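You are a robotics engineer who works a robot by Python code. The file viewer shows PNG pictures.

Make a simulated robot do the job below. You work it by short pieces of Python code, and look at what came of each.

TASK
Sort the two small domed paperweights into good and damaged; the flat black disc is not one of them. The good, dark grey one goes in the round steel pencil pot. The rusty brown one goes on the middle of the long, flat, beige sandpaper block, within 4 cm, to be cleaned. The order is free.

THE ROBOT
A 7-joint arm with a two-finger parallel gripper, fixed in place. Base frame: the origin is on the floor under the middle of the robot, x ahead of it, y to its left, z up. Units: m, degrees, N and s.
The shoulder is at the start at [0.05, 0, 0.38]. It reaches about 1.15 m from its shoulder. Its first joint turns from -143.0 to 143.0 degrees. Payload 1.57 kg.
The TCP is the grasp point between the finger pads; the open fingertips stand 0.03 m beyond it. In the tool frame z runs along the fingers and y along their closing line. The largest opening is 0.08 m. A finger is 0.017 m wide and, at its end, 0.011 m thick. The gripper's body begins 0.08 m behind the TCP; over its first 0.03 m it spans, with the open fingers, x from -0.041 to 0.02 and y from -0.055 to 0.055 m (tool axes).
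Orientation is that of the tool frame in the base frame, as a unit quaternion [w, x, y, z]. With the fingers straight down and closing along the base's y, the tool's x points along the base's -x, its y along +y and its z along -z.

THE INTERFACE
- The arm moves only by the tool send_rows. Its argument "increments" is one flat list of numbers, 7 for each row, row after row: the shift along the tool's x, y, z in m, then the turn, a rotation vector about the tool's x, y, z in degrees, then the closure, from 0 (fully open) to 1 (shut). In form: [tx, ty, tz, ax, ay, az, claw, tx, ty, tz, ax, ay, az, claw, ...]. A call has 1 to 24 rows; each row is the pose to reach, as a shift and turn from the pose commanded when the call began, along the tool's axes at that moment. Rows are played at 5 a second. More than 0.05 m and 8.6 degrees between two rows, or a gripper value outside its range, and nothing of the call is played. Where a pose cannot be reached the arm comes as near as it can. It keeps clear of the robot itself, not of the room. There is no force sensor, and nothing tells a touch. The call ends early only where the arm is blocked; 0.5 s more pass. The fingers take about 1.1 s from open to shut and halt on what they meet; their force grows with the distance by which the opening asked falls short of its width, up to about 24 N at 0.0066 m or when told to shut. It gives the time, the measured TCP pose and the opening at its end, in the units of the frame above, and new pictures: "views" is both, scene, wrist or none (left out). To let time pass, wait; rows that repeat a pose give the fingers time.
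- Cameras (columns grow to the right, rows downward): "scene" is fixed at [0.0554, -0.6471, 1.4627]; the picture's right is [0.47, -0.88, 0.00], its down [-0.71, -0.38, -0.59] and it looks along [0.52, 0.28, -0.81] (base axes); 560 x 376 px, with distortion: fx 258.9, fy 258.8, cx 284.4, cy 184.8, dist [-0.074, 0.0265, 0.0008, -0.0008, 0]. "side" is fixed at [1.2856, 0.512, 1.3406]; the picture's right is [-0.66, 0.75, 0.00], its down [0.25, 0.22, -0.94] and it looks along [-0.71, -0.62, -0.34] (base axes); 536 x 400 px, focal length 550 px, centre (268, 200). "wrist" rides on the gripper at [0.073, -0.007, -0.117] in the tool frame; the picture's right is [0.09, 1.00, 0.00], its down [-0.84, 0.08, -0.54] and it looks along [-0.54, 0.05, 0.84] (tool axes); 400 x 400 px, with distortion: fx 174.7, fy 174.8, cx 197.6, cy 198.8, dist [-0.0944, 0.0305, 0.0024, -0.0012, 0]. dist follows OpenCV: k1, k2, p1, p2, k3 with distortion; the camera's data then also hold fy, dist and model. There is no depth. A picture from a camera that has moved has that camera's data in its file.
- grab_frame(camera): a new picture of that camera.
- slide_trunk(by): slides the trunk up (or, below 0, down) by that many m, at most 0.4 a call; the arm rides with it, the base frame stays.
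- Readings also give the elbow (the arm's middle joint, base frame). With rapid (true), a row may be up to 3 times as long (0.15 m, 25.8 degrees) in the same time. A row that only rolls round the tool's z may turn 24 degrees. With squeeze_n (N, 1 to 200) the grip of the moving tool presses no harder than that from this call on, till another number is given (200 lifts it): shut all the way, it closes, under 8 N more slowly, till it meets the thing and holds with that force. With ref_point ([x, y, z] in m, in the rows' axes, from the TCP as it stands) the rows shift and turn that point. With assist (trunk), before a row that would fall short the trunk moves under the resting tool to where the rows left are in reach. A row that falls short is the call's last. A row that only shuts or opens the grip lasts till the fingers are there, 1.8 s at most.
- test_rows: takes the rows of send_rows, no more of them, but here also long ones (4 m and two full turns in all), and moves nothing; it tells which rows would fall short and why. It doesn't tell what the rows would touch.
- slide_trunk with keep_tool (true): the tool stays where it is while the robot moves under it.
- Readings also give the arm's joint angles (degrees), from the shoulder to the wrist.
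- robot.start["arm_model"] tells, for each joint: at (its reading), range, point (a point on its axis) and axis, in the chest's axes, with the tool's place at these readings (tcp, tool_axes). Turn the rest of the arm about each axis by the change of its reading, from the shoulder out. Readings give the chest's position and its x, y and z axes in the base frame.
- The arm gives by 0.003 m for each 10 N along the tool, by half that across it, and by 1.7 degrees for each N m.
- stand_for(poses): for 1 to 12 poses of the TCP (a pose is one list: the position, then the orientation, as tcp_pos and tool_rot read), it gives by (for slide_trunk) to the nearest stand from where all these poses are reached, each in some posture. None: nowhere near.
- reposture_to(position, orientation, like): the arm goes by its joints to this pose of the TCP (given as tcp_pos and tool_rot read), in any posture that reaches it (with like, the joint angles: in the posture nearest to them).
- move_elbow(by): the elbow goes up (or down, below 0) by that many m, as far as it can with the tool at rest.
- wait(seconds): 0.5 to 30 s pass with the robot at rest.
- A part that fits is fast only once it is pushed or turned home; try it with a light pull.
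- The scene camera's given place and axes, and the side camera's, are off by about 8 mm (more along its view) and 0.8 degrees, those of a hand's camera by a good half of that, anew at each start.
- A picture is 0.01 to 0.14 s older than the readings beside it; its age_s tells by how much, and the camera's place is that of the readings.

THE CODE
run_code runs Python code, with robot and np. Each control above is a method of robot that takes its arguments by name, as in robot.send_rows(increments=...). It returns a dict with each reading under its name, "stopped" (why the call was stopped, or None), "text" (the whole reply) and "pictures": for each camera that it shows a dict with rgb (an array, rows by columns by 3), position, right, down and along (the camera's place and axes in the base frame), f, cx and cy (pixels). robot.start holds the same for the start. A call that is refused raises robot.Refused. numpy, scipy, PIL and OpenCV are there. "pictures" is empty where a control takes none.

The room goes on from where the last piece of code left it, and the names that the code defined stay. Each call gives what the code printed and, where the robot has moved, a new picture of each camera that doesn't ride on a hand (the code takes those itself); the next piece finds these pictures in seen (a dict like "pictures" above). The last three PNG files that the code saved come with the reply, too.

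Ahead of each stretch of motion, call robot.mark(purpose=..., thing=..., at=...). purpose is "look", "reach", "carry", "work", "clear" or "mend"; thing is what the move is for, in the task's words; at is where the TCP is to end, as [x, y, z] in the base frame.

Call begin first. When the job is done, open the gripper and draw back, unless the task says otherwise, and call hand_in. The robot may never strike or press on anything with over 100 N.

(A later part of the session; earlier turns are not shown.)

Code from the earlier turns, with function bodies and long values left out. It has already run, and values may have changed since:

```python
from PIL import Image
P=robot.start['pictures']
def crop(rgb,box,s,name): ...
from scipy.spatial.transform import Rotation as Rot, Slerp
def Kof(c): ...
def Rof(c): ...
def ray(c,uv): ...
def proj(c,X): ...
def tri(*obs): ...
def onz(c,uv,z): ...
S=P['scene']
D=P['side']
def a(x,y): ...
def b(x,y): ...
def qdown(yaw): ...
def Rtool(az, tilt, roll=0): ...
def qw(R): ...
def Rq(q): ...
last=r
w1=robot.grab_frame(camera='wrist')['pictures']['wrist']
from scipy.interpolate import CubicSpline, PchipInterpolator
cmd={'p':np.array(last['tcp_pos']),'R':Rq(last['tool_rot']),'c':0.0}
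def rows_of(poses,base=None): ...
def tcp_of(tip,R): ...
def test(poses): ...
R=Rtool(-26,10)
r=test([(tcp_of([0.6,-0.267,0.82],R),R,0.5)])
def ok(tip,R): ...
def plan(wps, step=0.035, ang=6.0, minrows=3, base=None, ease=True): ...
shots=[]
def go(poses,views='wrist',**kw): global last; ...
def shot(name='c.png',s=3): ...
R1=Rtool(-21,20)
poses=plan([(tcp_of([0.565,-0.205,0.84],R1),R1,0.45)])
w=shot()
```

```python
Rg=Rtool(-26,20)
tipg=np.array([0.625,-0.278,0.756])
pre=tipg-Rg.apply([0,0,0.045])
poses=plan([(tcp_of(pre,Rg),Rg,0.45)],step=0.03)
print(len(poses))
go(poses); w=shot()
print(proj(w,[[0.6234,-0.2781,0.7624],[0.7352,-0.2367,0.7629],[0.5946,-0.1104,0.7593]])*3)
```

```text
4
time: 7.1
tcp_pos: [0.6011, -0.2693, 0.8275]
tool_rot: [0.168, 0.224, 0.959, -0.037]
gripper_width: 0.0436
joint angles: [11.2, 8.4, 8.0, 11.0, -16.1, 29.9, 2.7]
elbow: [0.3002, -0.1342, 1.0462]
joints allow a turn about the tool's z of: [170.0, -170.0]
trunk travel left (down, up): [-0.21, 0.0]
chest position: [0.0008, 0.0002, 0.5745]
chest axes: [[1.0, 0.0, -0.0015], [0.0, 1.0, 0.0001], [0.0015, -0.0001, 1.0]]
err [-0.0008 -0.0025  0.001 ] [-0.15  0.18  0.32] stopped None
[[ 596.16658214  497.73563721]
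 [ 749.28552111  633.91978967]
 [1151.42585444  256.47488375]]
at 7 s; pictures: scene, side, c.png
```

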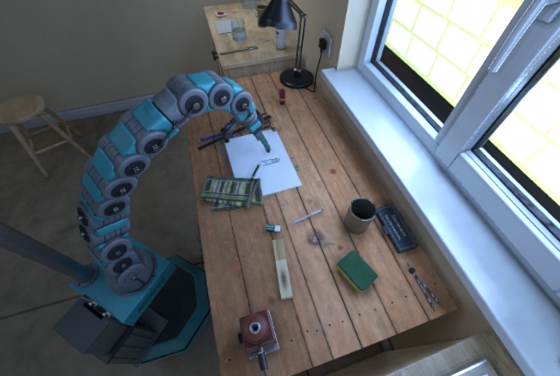

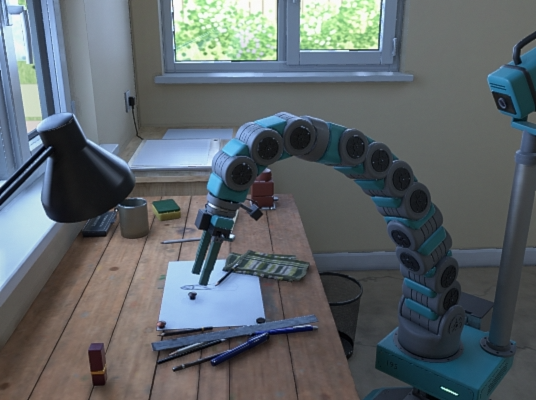

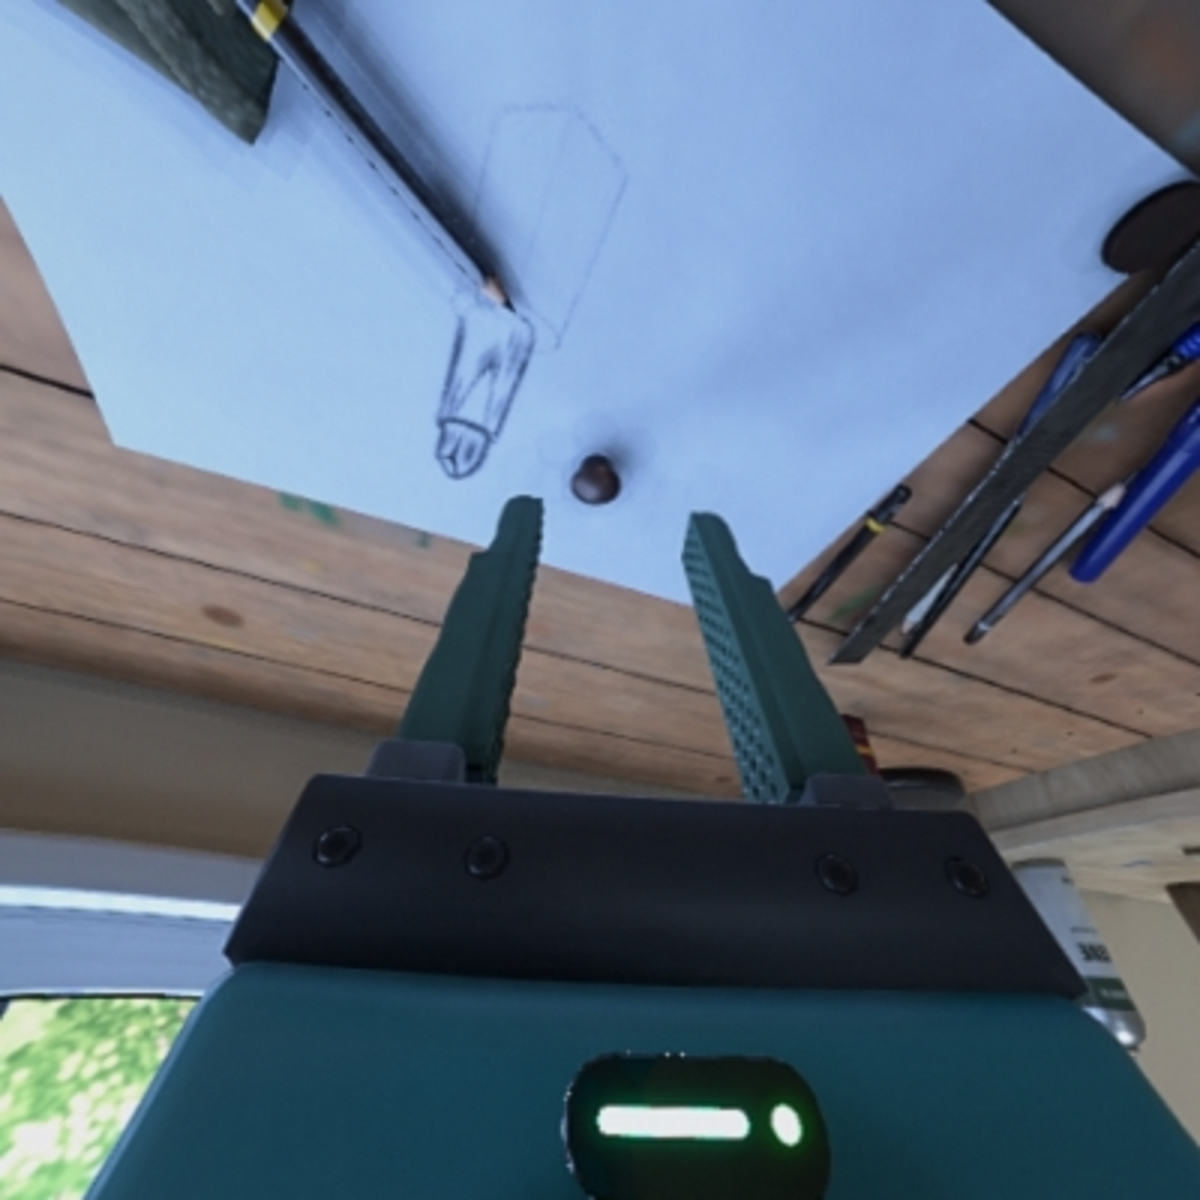

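```python
seen2=dict(seen)
crop(shots[2]['rgb'],(130,90,260,200),9,'a.png')
crop(shots[1]['rgb'],(110,85,260,220),8,'b.png')
crop(seen['side']['rgb'],(170,230,250,310),12,'c.png')
for w in shots:
    Rm=w['R'].inv().as_matrix()
    print(Rm@(w['position']-w['tcp']),(Rof(w)@Rm.T).round(4).tolist())
w=shots[2]
for sy in(-1,1):
  for sx in (-1,1):
    X=w['tcp']+w['R'].apply([sx*0.0085,sy*0.0218,0.03]); print(sx,sy,(proj(w,X)-[130,90]+0.5)*9,(proj(D,X)-[170,230]+0.5)*12)
```

```text
[ 0.07171309 -0.00659177 -0.11758691] [[0.0901, 0.9959, 0.0006], [-0.8373, 0.076, -0.5416], [-0.5394, 0.0482, 0.8407]]
[ 0.07233368 -0.00621254 -0.11778894] [[0.0901, 0.996, -0.0002], [-0.837, 0.0756, -0.5421], [-0.5398, 0.0491, 0.8404]]
[ 0.07434469 -0.00659471 -0.11674359] [[0.0931, 0.9956, -0.0001], [-0.8378, 0.0782, -0.5404], [-0.5381, 0.0503, 0.8415]]
-1 -1 [[398.48683023 879.83690374]] [[276.61145506 523.29224881]]
1 -1 [[402.24223394 733.12284196]] [[365.82245624 536.53755419]]
-1 1 [[803.12192079 912.74379345]] [[343.46482245 631.56739303]]
1 1 [[828.89155004 769.84269196]] [[435.21488774 644.52440927]]
at 7 s; pictures: a.png, b.png, c.png
```

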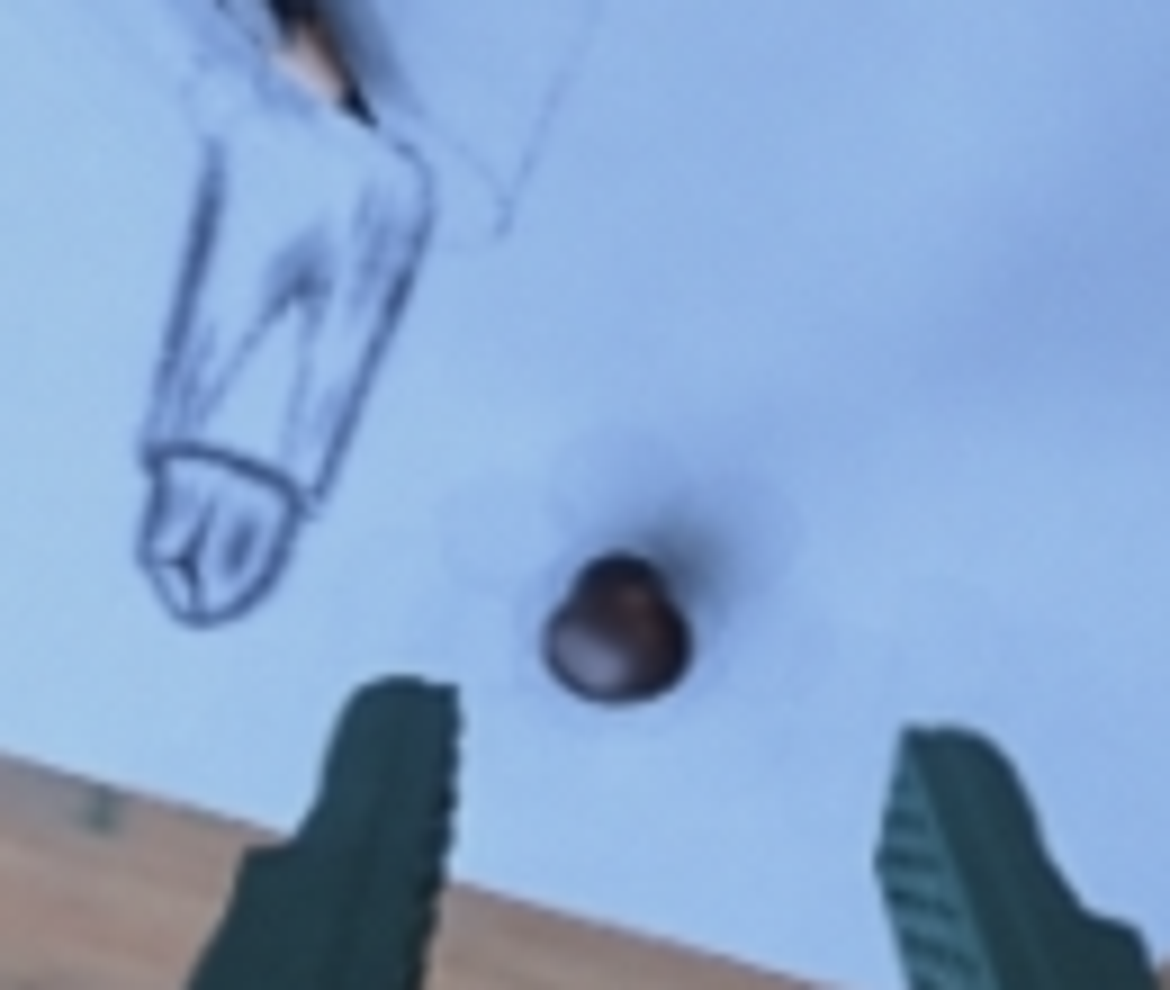

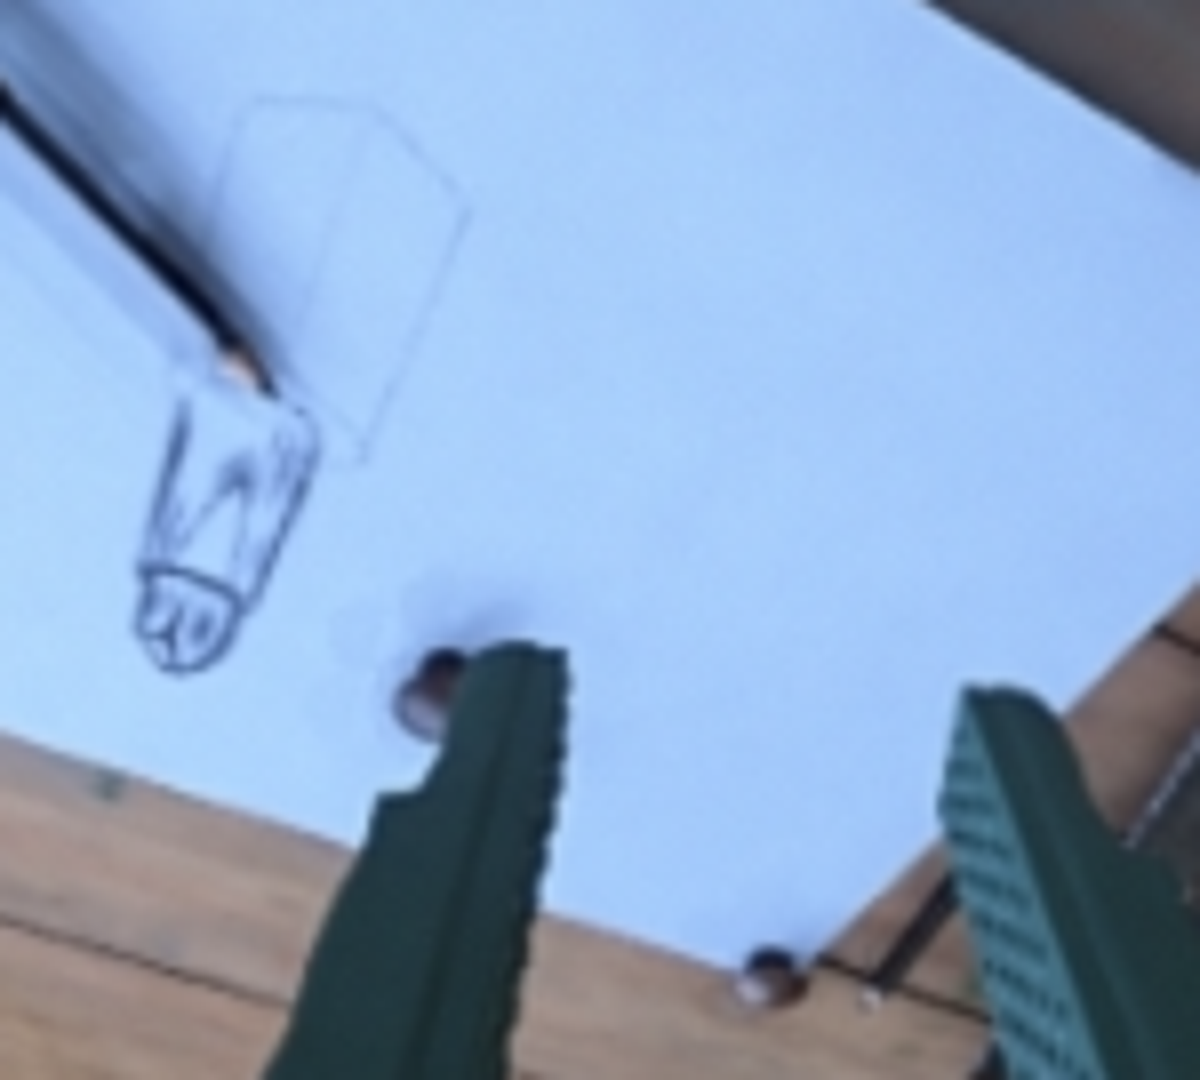

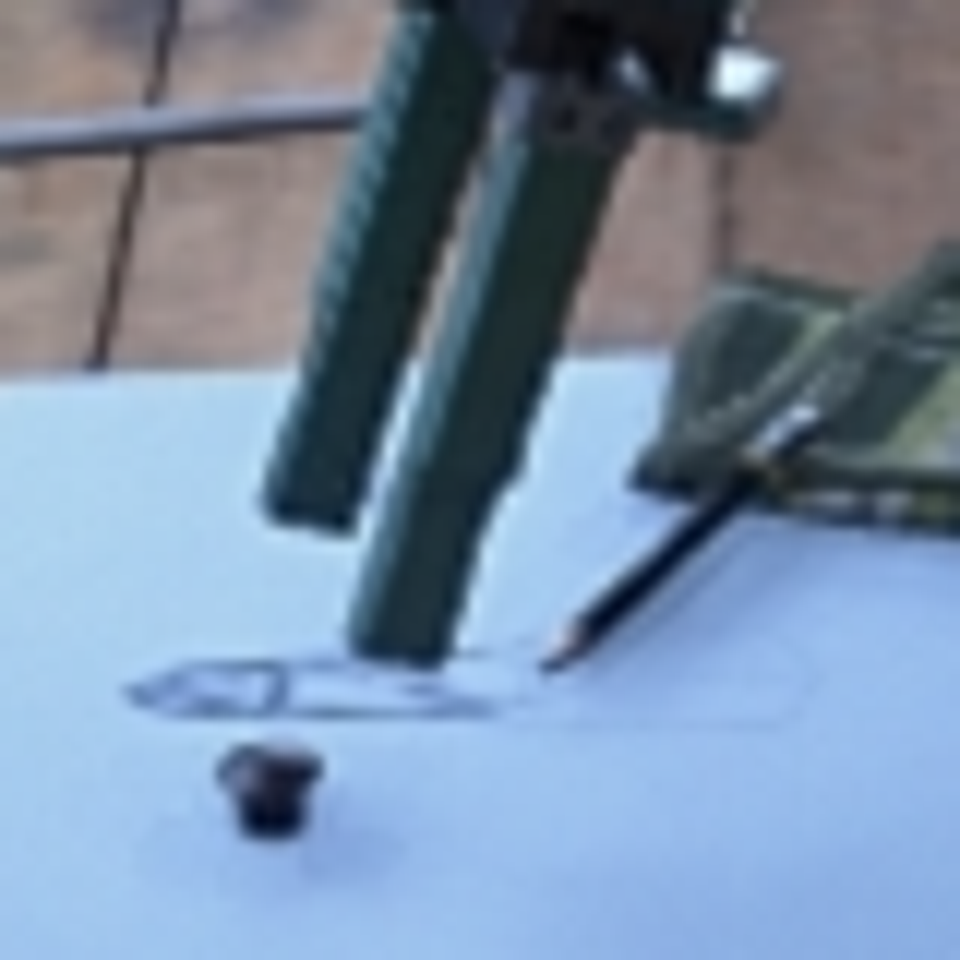

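```python
crop(shots[0]['rgb'],(125,150,285,230),8,'a.png')
crop(shots[0]['rgb'],(0,190,110,320),9,'b.png')
w=robot.grab_frame(camera='wrist'); print(w['text']); w=w['pictures']['wrist']
print(w['position'],shots[2]['position'],np.abs(w['rgb'].astype(int)-shots[2]['rgb']).mean())
crop(P['side']['rgb'],(375,270,455,355),12,'c.png')
```

```text
taken
[ 0.4998 -0.2271  0.9121] [ 0.4998 -0.2271  0.9121] 2.577839583333333
at 7 s; pictures: a.png, b.png, c.png
```

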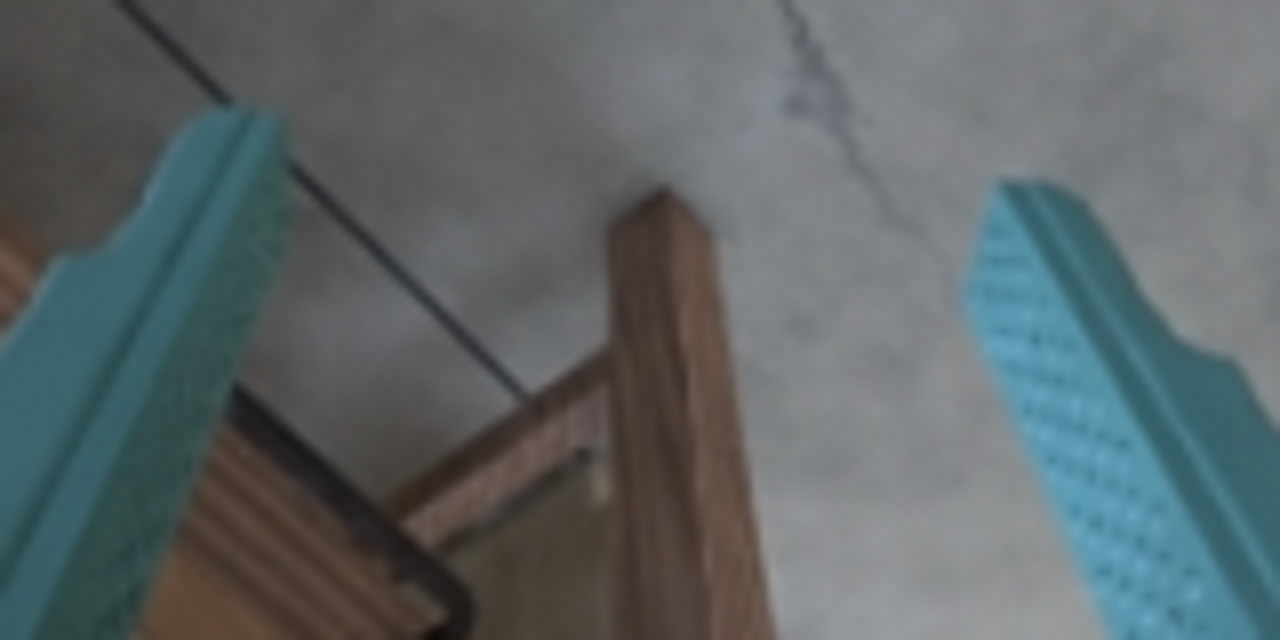

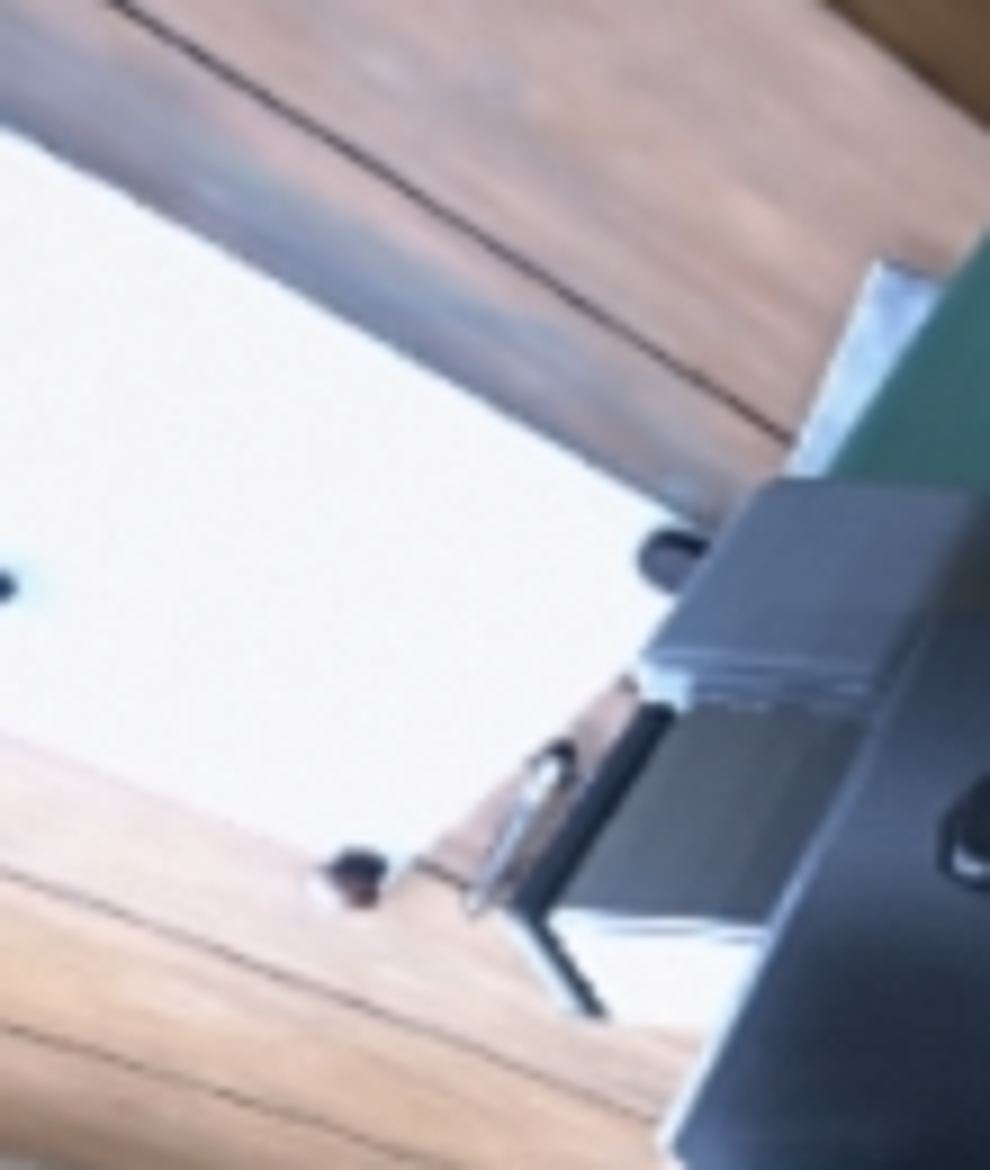

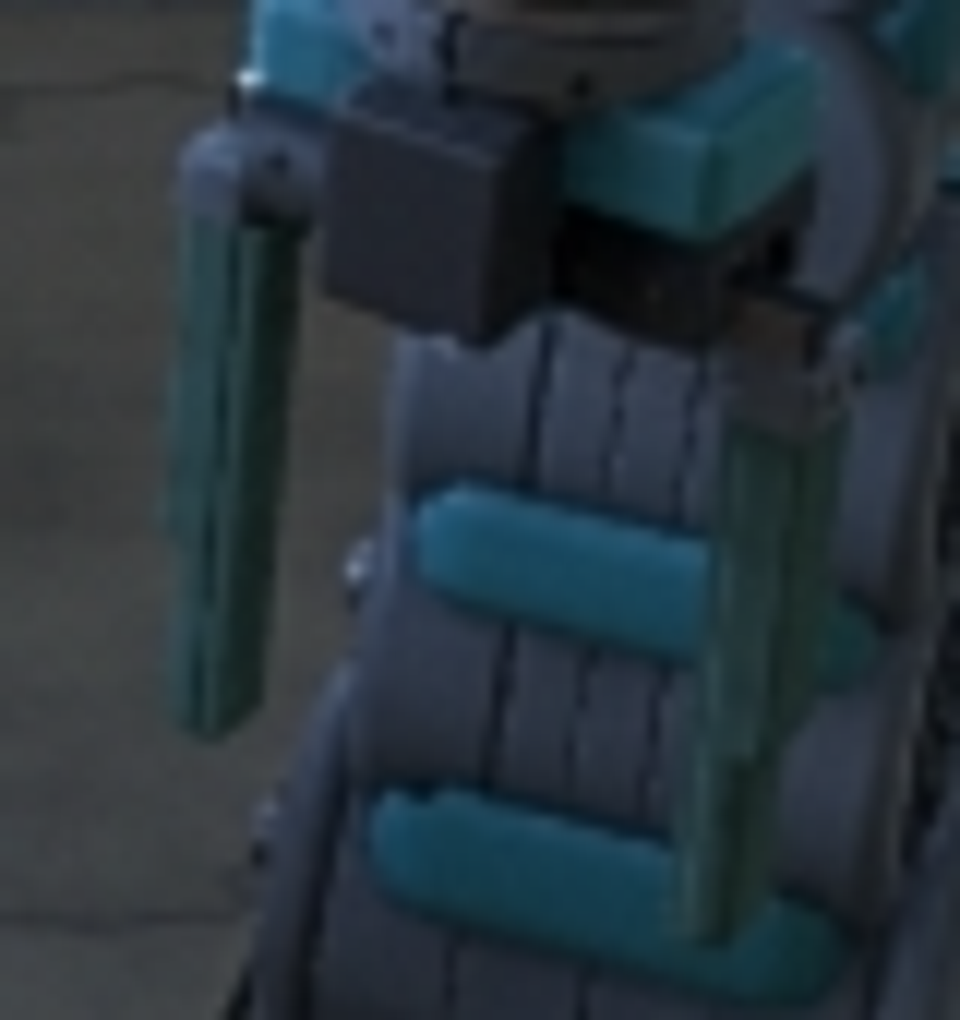

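```python
from scipy.optimize import least_squares
def Z(x0,y0,s): return lambda x,y:(x0+x/s-0.5,y0+y/s-0.5)
f3=Z(0,0,3); z2=Z(130,90,9); z1=Z(110,85,8); z0=Z(0,190,9); z0f=Z(125,150,8); zd=Z(170,230,12); zd9=Z(140,270,9); zs=Z(210,105,12); zd0=Z(375,270,12)
Rm0=np.mean([Rof(w)@w['R'].as_matrix() for w in shots],0); u_,_,v_=np.linalg.svd(Rm0); Rm0=u_@v_
pm0=np.array([0.073,-0.0066,-0.1173])
def toolpose(w):
    # mean of reading-derived and camera-derived tool pose
    Rc=Rot.from_matrix(Rof(w).T@Rm0); pc=w['position']-Rc.apply(pm0)
    R=w['R']*Rot.from_rotvec((w['R'].inv()*Rc).as_rotvec()/2)
    return (pc+w['tcp'])/2,R
# name: (on table?, {cam:uv})
F={
'paperc':(1,{'S':a(611,524),'D':b(443,461),1:f3(132,464),2:f3(114,444)}),
'knot':(1,{'S':a(765,457),'D':b(169,493),1:f3(201,598),2:f3(222,615)}),
'knot2':(1,{'S':a(801,839),'D':b(434,273)}),
'ptip':(0,{'D':zd(543,671),1:z1(277,397),2:z2(376,126)}),
'drawtip':(1,{'S':zs(842,655),'D':zd(122,691),1:z1(178,672),2:z2(203,624)}),
'drawY':(1,{1:z1(171,634),2:z2(187,565)}),
'drawL':(1,{1:z1(143,573),2:z2(149,461),'D':zd(283,662)}),
'drawR':(1,{1:z1(241,603),2:z2(298,505),'D':zd(272,712)}),
'drawc':(1,{1:z1(469,208),2:f3(627,175)}),
'drawd':(1,{1:z1(362,460),2:z2(503,234)}),
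'drawe':(1,{1:z1(253,102),2:f3(499,108)}),
'green':(1,{1:z1(110,785),2:z2(100,810)}),
'band':(0,{1:f3(284,254),2:f3(268,17),'D':zd(760,467),'S':a(362,488)}),
'clothc':(0,{1:f3(262,302),2:f3(252,144),'D':zd(634,481)}),
'disc':(0,{'S':zs(203,428),'D':zd9(1087,452),1:f3(841,392),0:z0(676,562)}),
'rust':(0,{'S':zs(762,285),'D':zd9(192,484),1:z1(770,985),0:z0(350,885)}),
'grey':(0,{'S':zs(698,535),'D':zd(270,770),2:z2(618,640)}),
'groove':(1,{1:z1(818,960),0:z0(415,862),'D':zd9(212,545)}),
'groove2':(1,{1:f3(765,490),2:f3(970,421),0:z0(622,681),'D':zd9(805,510)}),
'pentip':(0,{1:z1(868,1005),0:z0(470,915),'D':zd9(160,588)}),
'penend':(0,{2:f3(905,489),0:z0(565,745),'D':zd9(655,522),'S':zs(472,336)}),
'rulerA':(0,{1:f3(1122,29),0:z0(877,262),'D':b(1173,724)}),
'rulerB':(0,{1:f3(1188,47),'D':b(1192,757)}),
'rulerC':(0,{2:f3(828,663),'D':b(359,864)}),
'blueend':(0,{1:f3(872,603),2:f3(1080,576),'D':b(666,965),'S':zs(388,122)}),
'blk3':(0,{'S':a(563,1085),'D':b(744,200)}),
'blk4':(0,{'S':a(506,1092),'D':b(795,201)}),
'pot':(0,{'S':a(917,645),'D':b(262,163)}),
'stump':(0,{'S':a(715,648),'D':b(404,364)}),
'stump2':(0,{'S':a(560,719),'D':b(625,344)}),
}
# finger features: (cam, shot idx, sx, sy, extra y, uv, sigma)
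FF=[(2,2,1,-1,0,z2(457,685),.5),(2,2,1,1,0,z2(905,730),.5),(2,2,-1,1,0,z2(875,862),.8),
    (0,0,1,-1,0,z0f(287,115),.6),(0,0,1,1,0,z0f(1000,181),.5),(0,0,-1,1,0,z0f(962,295),.8),
    ('D',2,-1,-1,0,zd(268,520),1),('D',2,1,-1,0,zd(352,534),1),('D',2,-1,1,0.007,zd(355,655),1),('D',2,1,1,0.007,zd(443,669),1)]
def adj(c,d):
    c=dict(c); R=Rof(c)@Rot.from_rotvec(d[3:]).as_matrix().T
    c.update(position=c['position']+d[:3],right=R[0],down=R[1],along=R[2]); return c
def wcam(w,m,d=np.zeros(6)):
    p,R=toolpose(w); p=p+d[:3]; R=Rot.from_rotvec(d[3:])*R
    Rm=Rm0@Rot.from_rotvec(m[3:]).as_matrix().T
    Rc=Rm@R.as_matrix().T
    c=dict(w); c.update(position=p+R.apply(pm0+m[:3]),right=Rc[0],down=Rc[1],along=Rc[2],tp=p,tR=R); return c
def solve(verbose=True):
    names=list(F); ns=len(shots)
    def unpack(x):
        C={'S':adj(S,x[0:6]),'D':adj(D,x[6:12])}
        for i,w in enumerate(shots): C[i]=wcam(w,x[12:18],x[22+6*i:28+6*i])
        return C,x[22+6*ns:].reshape(-1,3)
    rad=np.pi/180
    def res(x,show=False):
        C,X=unpack(x); r=[]
        for o,(sp,sr) in zip((0,6,12),((.008,.7),(.008,.7),(.004,.45))):
            r+=list(x[o:o+3]/sp)+list(x[o+3:o+6]/(sr*rad))
        for i in range(ns): r+=list(x[22+6*i:25+6*i]/.0006)+list(x[25+6*i:28+6*i]/(.12*rad))
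        r+=[x[19]/.0007,x[20]/.0007,x[21]/.0007]
        for n,Xi in zip(names,X):
            if F[n][0]: r.append((Xi[2]-x[18])/.0004)
            for k,uv in F[n][1].items():
                e=proj(C[k],Xi)[0]-uv; r+=list(e/.5)
                if show and np.abs(e).max()>0.9: print('  res',n,k,e.round(1))
        for k,i,sx,sy,ey,uv,sg in FF:
            Xf=C[i]['tp']+C[i]['tR'].apply([sx*(0.0085+x[21]),sy*(shots[i]['width']/2+ey+x[19]),0.03+x[20]])
            e=proj(C[k],Xf)[0]-uv; r+=list(e/sg)
            if show: print('  fing',k,sx,sy,e.round(1))
        return np.array(r)
    x0=np.zeros(22+6*ns); x0[18]=0.752
    C,_=unpack(np.r_[x0,0,0,0])
    X0=[tri(*[(C[k],uv) for k,uv in F[n][1].items()])[0] for n in names]
    s=least_squares(res,np.r_[x0,np.ravel(X0)],loss='soft_l1',f_scale=1.5,x_scale=0.001)
    C,X=unpack(s.x); cov=np.linalg.inv(s.jac.T@s.jac); sd=np.sqrt(np.diag(cov))
    if verbose:
        res(s.x,True)
        print('S',s.x[:3].round(4),(s.x[3:6]/rad).round(2),'D',s.x[6:9].round(4),(s.x[9:12]/rad).round(2),'M',s.x[12:15].round(4),(s.x[15:18]/rad).round(2))
        print('table',s.x[18].round(4),sd[18].round(4),'fing',s.x[19:22].round(4))
        for i,n in enumerate(names): print(n,X[i].round(4),sd[22+6*ns+3*i:25+6*ns+3*i].round(4))
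    return C,dict(zip(names,X)),s.x
C,PT,xs=solve()
```

```text
res drawL D [-1.7  0.2]
  fing 2 1 -1 [0.2 0.1]
  fing 2 1 1 [-0.1 -0.4]
  fing 2 -1 1 [0.1 0.1]
  fing 0 1 -1 [-0.2  0.1]
  fing 0 1 1 [-0.2  0. ]
  fing 0 -1 1 [0.5 0.6]
  fing D -1 -1 [0.5 0.4]
  fing D 1 -1 [0.4 0.2]
  fing D -1 1 [ 0. -0.]
  fing D 1 1 [-0.1 -0.2]
S [ 0.0017  0.0037 -0.0012] [-0.49  0.12 -0.45] D [-0.0017 -0.0037 -0.0056] [-0.13  0.09 -0.13] M [-0.002  -0.0054  0.0003] [ 0.3  -0.83 -0.11]
table 0.7515 0.0012 fing [ 0.0008  0.     -0.0005]
paperc [ 0.5407 -0.4626  0.7515] [0.0012 0.0016 0.0013]
knot [ 0.6466 -0.5329  0.7513] [0.0016 0.0018 0.0013]
knot2 [ 0.3898 -0.6565  0.7515] [0.0022 0.0027 0.0013]
ptip [ 0.5549 -0.2855  0.7554] [0.001  0.0009 0.0016]
drawtip [ 0.6074 -0.3404  0.7515] [0.0012 0.001  0.0013]
drawY [ 0.5979 -0.3361  0.7515] [0.0012 0.001  0.0013]
drawL [ 0.5822 -0.3315  0.7517] [0.0011 0.001  0.0013]
drawR [ 0.5944 -0.3175  0.7517] [0.0011 0.0009 0.0013]
drawc [ 0.5351 -0.2436  0.7516] [0.0009 0.0007 0.0013]
drawd [ 0.5716 -0.2795  0.7515] [0.001  0.0008 0.0013]
drawe [ 0.5116 -0.2673  0.7516] [0.001  0.0007 0.0013]
green [ 0.6334 -0.3755  0.7515] [0.0014 0.0013 0.0013]
band [ 0.4823 -0.3014  0.764 ] [0.001  0.001  0.0016]
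clothc [ 0.4944 -0.3248  0.7585] [0.001  0.0012 0.0018]
disc [ 0.5922 -0.1171  0.7556] [0.0011 0.0008 0.0013]
rust [ 0.7327 -0.2473  0.76  ] [0.0015 0.0011 0.0014]
grey [ 0.6203 -0.2847  0.7626] [0.0012 0.0009 0.0014]
groove [ 0.7364 -0.237   0.7515] [0.0015 0.0011 0.0013]
groove2 [ 0.6444 -0.1501  0.7514] [0.0011 0.0009 0.0012]
pentip [ 0.7565 -0.2282  0.7542] [0.0015 0.0011 0.0015]
penend [ 0.6702 -0.1711  0.7531] [0.0012 0.0009 0.0013]
rulerA [ 0.5035 -0.0541  0.7521] [0.0011 0.0008 0.0014]
rulerB [ 0.5135 -0.0354  0.7495] [0.0012 0.0011 0.0016]
rulerC [ 0.7865 -0.2065  0.7631] [0.0017 0.0012 0.0016]
blueend [ 0.7495 -0.0872  0.7572] [0.0016 0.0013 0.0014]
blk3 [ 0.2033 -0.5954  0.7572] [0.0024 0.0029 0.0025]
blk4 [ 0.1861 -0.5706  0.7579] [0.0024 0.0028 0.0025]
pot [ 0.4863 -0.6724  0.8394] [0.0022 0.0027 0.0019]
stump [ 0.4843 -0.563   0.7536] [0.002  0.0024 0.0019]
stump2 [ 0.392  -0.497   0.7538] [0.002  0.0023 0.002 ]
at 7 s; pictures: none, as the robot has not moved
```

```python
g=PT['grey']; zt=xs[18]
zax=Rg.apply([0,0,1])
tipg=g+zax*((zt+0.0058-g[2])/zax[2])
print(tipg,tcp_of(tipg,Rg))
robot.mark(purpose='reach',thing='good dark grey paperweight',at=[float(v) for v in tcp_of(tipg,Rg)])
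poses=plan([(tcp_of(tipg-zax*0.018,Rg),Rg,0.5),(tcp_of(tipg,Rg),Rg,0.5)],step=0.013)
print(len(poses))
go(poses); w=shot()
crop(w['rgb'],(140,120,270,230),9,'a.png')
sd_=robot.grab_frame(camera='side')['pictures']['side']; crop(sd_['rgb'],(160,250,240,320),12,'b.png')
c=wcam(w,xs[12:18]); print((proj(c,g)-[140,120]+.5)*9, c['tR'].inv().apply(g-c['tp']))
```

```text
[ 0.62200251 -0.28557533  0.75732947] [ 0.61278034 -0.28107738  0.78552025]
5
time: 8.6
tcp_pos: [0.6113, -0.2848, 0.785]
tool_rot: [0.168, 0.224, 0.959, -0.039]
gripper_width: 0.0401
joint angles: [12.3, 8.7, 8.7, 12.7, -16.8, 27.3, 2.8]
elbow: [0.3117, -0.1491, 1.0264]
joints allow a turn about the tool's z of: [170.0, -170.0]
trunk travel left (down, up): [-0.21, 0.0]
chest position: [0.0008, 0.0002, 0.5744]
chest axes: [[1.0, 0.0, -0.0016], [0.0, 1.0, 0.0002], [0.0016, -0.0002, 1.0]]
err [-0.0015 -0.0037 -0.0005] [0.07 0.13 0.28] stopped None
[[619.14536422 536.95294248]] [8.47395440e-05 3.35551734e-03 2.36276214e-02]
at 9 s; pictures: scene, side, c.png, a.png, b.png
```

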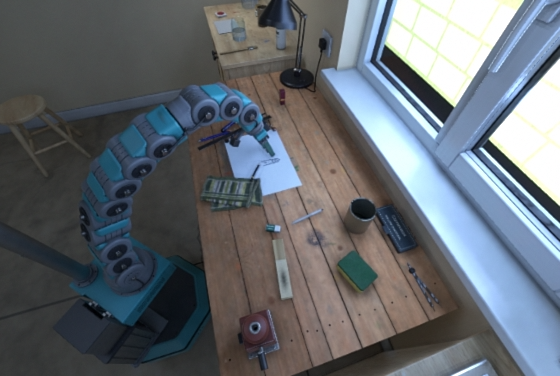

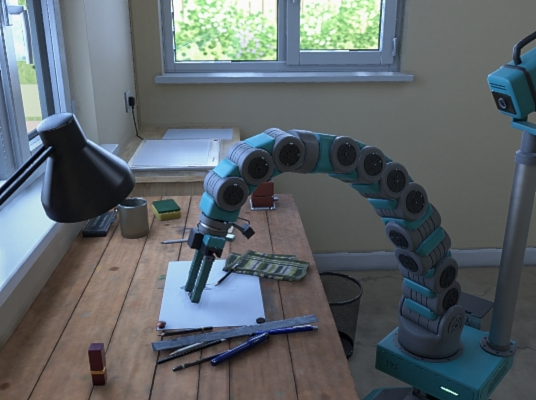

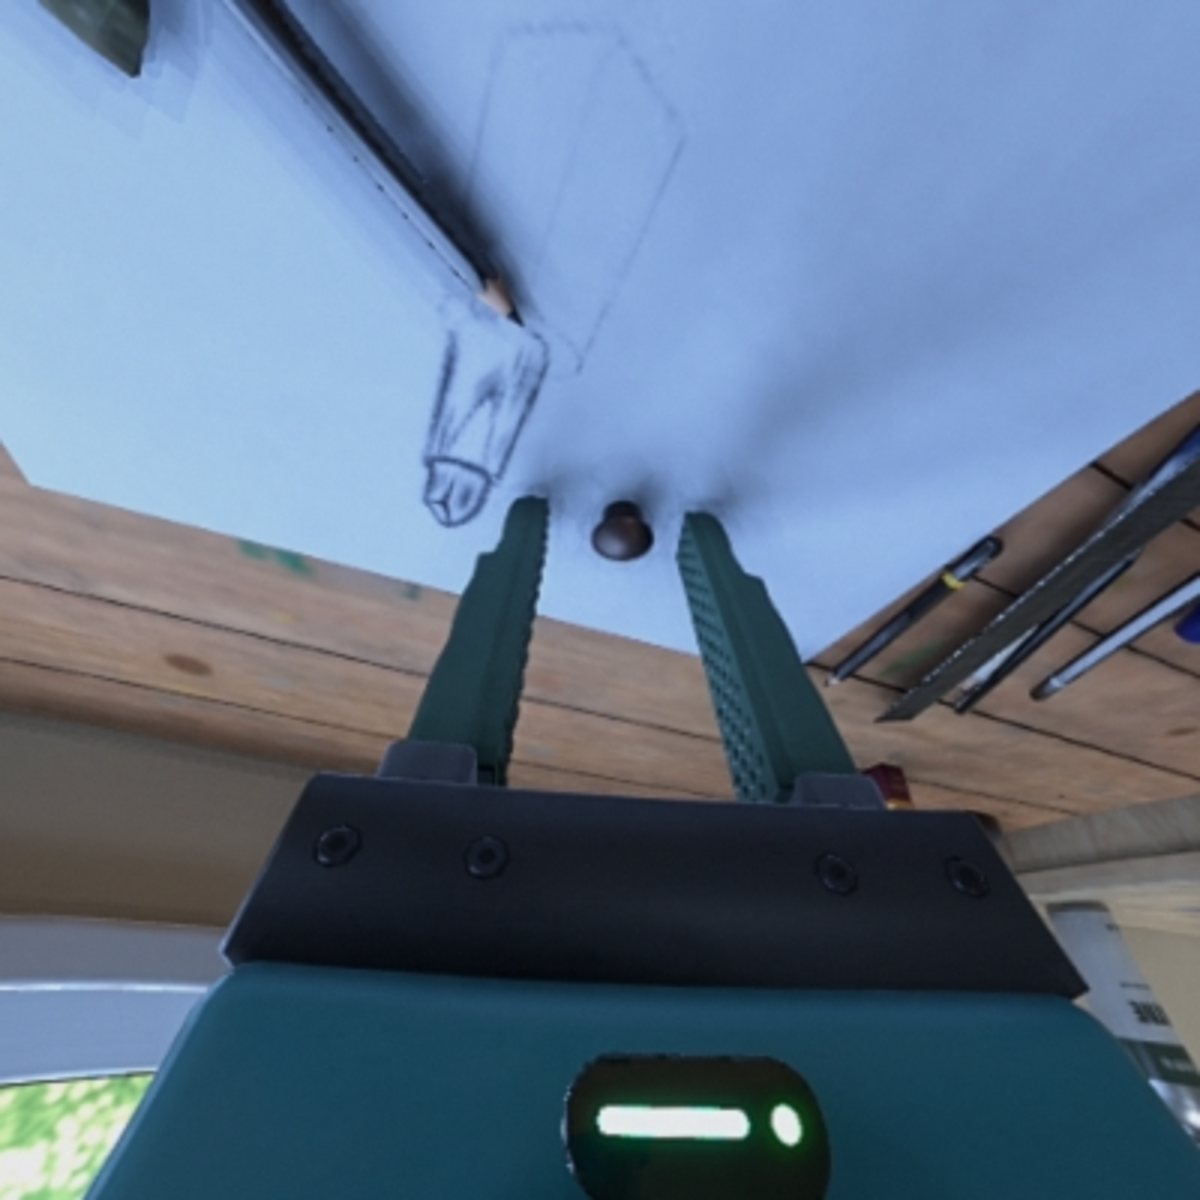

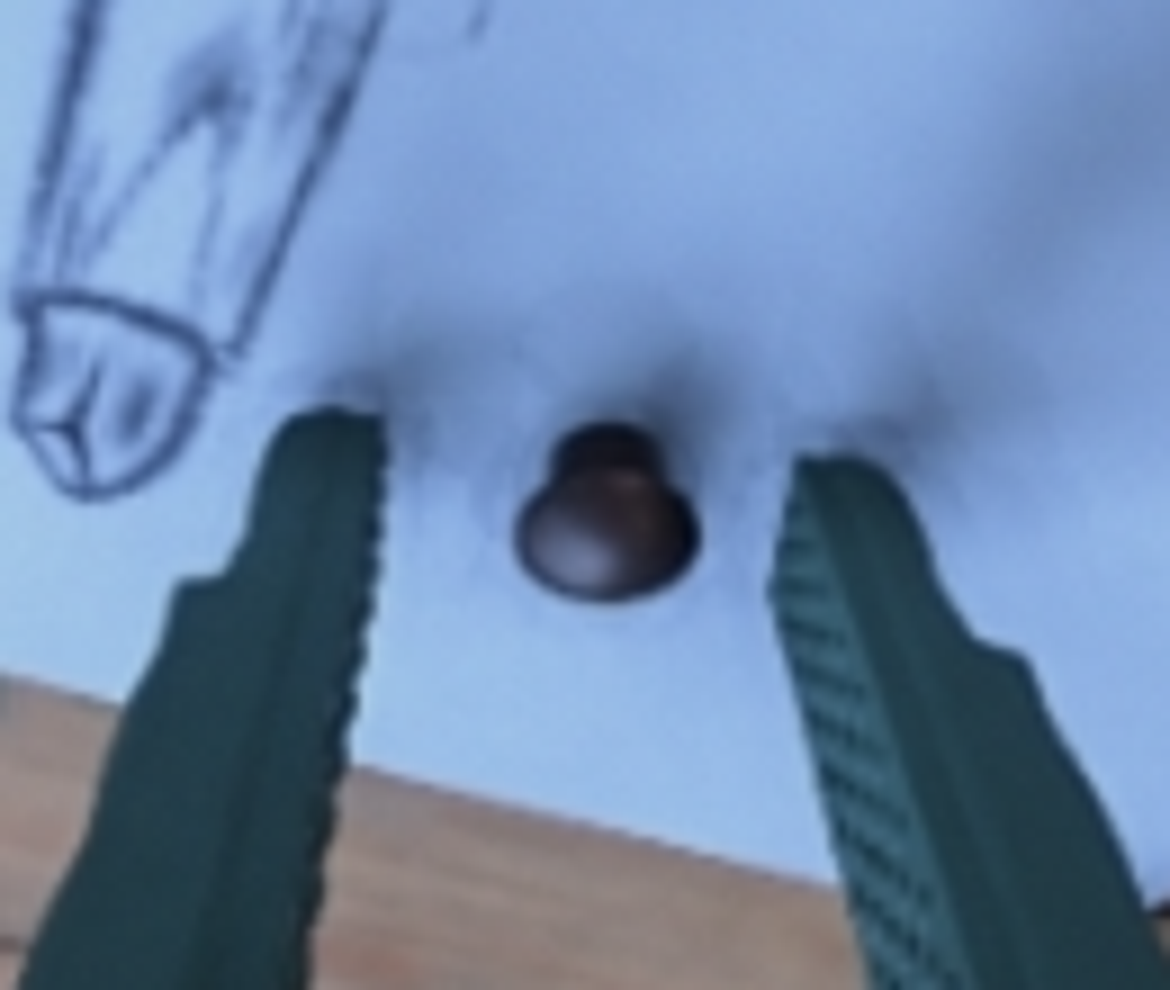

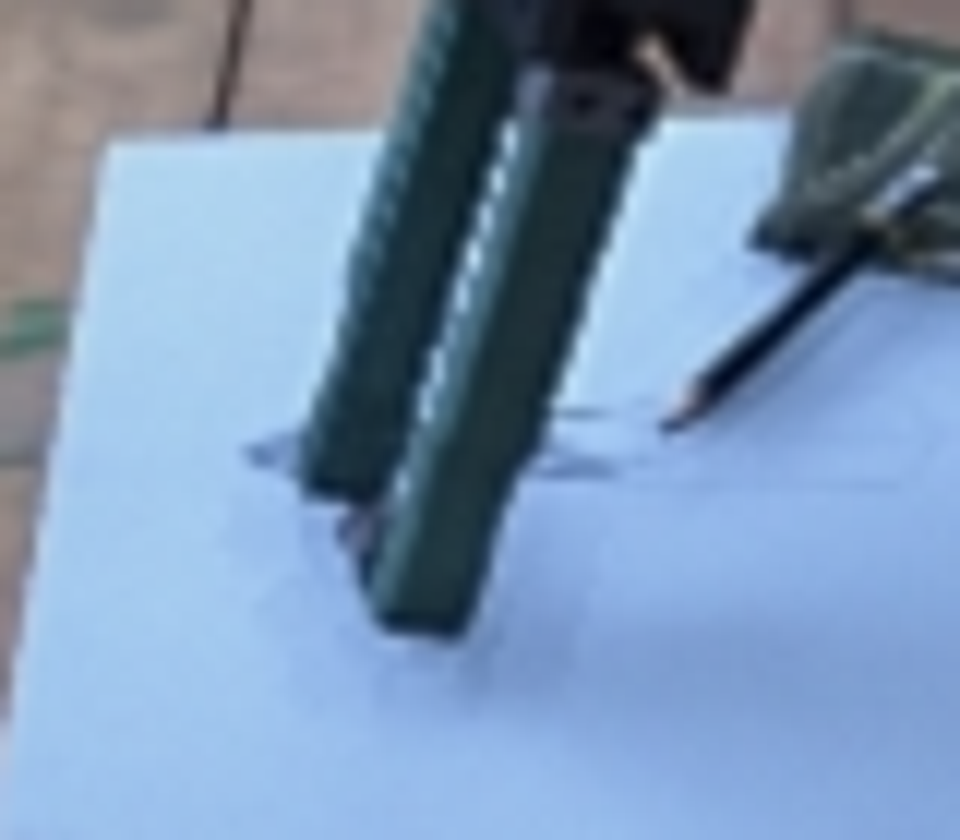

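```python
def patch(rgb,uv,r,s=None,ref=None):
    x,y=int(round(uv[0])),int(round(uv[1]))
    p=rgb[y-r:y+r+1,x-r:x+r+1].astype(float)
    if ref is not None: p=p*(ref.mean()/ref)
    return np.array(Image.fromarray(np.clip(p*1.3,0,255).astype(np.uint8)).resize((300,300),Image.BICUBIC))
def mean(rgb,uv,r):
    x,y=int(round(uv[0])),int(round(uv[1])); return rgb[y-r:y+r+1,x-r:x+r+1].reshape(-1,3).mean(0)
rowsI=[]
for lab,items in (('paper one',[(D['rgb'],zd(270,770),(215,310),2),(S['rgb'],zs(698,535),(255,160),1),(shots[2]['rgb'],z2(618,640),(230,140),4),(shots[3]['rgb'],(207,179),(230,140),5)]),
                  ('corner one',[(D['rgb'],zd9(192,484),(215,310),2),(S['rgb'],zs(762,285),(255,160),1),(shots[1]['rgb'],z1(770,985),(210,170),2),(shots[0]['rgb'],z0(350,885),(20,250),2)])):
    rr=[]
    for rgb,uv,pu,r in items:
        ref=mean(rgb,pu,3); m=mean(rgb,uv,r); print(lab,m.round(),ref.round(),(m/ref).round(2))
        rr.append(patch(rgb,uv,r*2+5,ref=ref))
    rowsI.append(np.hstack(rr))
Image.fromarray(np.vstack(rowsI)).save('a.png')
```

```text
paper one [60. 71. 99.] [159. 196. 239.] [0.38 0.36 0.42]
paper one [47. 62. 93.] [152. 188. 240.] [0.31 0.33 0.39]
paper one [64. 65. 86.] [145. 181. 229.] [0.44 0.36 0.38]
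paper one [57. 59. 78.] [134. 169. 222.] [0.42 0.35 0.35]
corner one [92. 80. 94.] [159. 196. 239.] [0.58 0.41 0.4 ]
corner one [71. 65. 72.] [152. 188. 240.] [0.47 0.35 0.3 ]
corner one [86. 79. 90.] [164. 202. 251.] [0.52 0.39 0.36]
corner one [130. 125. 142.] [246. 246. 248.] [0.53 0.51 0.57]
at 9 s; pictures: a.png
```

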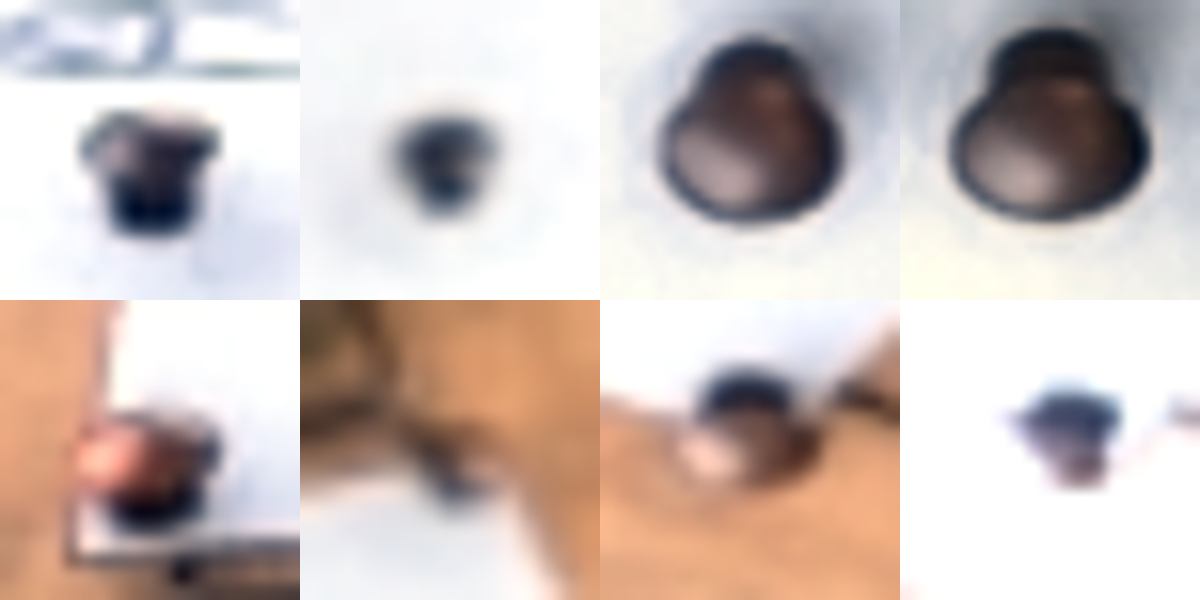

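```python
p=cmd['p']+Rg.apply([0,0.0025,0])
r=go([(p,Rg,0.62),(p,Rg,1.0)],squeeze_n=12)
w=shot()
crop(w['rgb'],(160,140,300,250),8,'a.png')
```

```text
time: 10.4
tcp_pos: [0.6135, -0.2806, 0.7846]
tool_rot: [0.168, 0.224, 0.959, -0.036]
gripper_width: 0.0184
joint angles: [12.1, 8.7, 8.7, 12.6, -16.6, 27.3, 3.0]
elbow: [0.3114, -0.149, 1.0274]
joints allow a turn about the tool's z of: [170.0, -170.0]
trunk travel left (down, up): [-0.21, 0.0]
chest position: [0.0009, 0.0002, 0.5744]
chest axes: [[1.0, 0.0, -0.0017], [0.0, 1.0, 0.0002], [0.0017, -0.0002, 1.0]]
err [-0.0004 -0.0018 -0.0009] [-0.26  0.21  0.34] stopped None
at 10 s; pictures: scene, side, c.png, a.png
```

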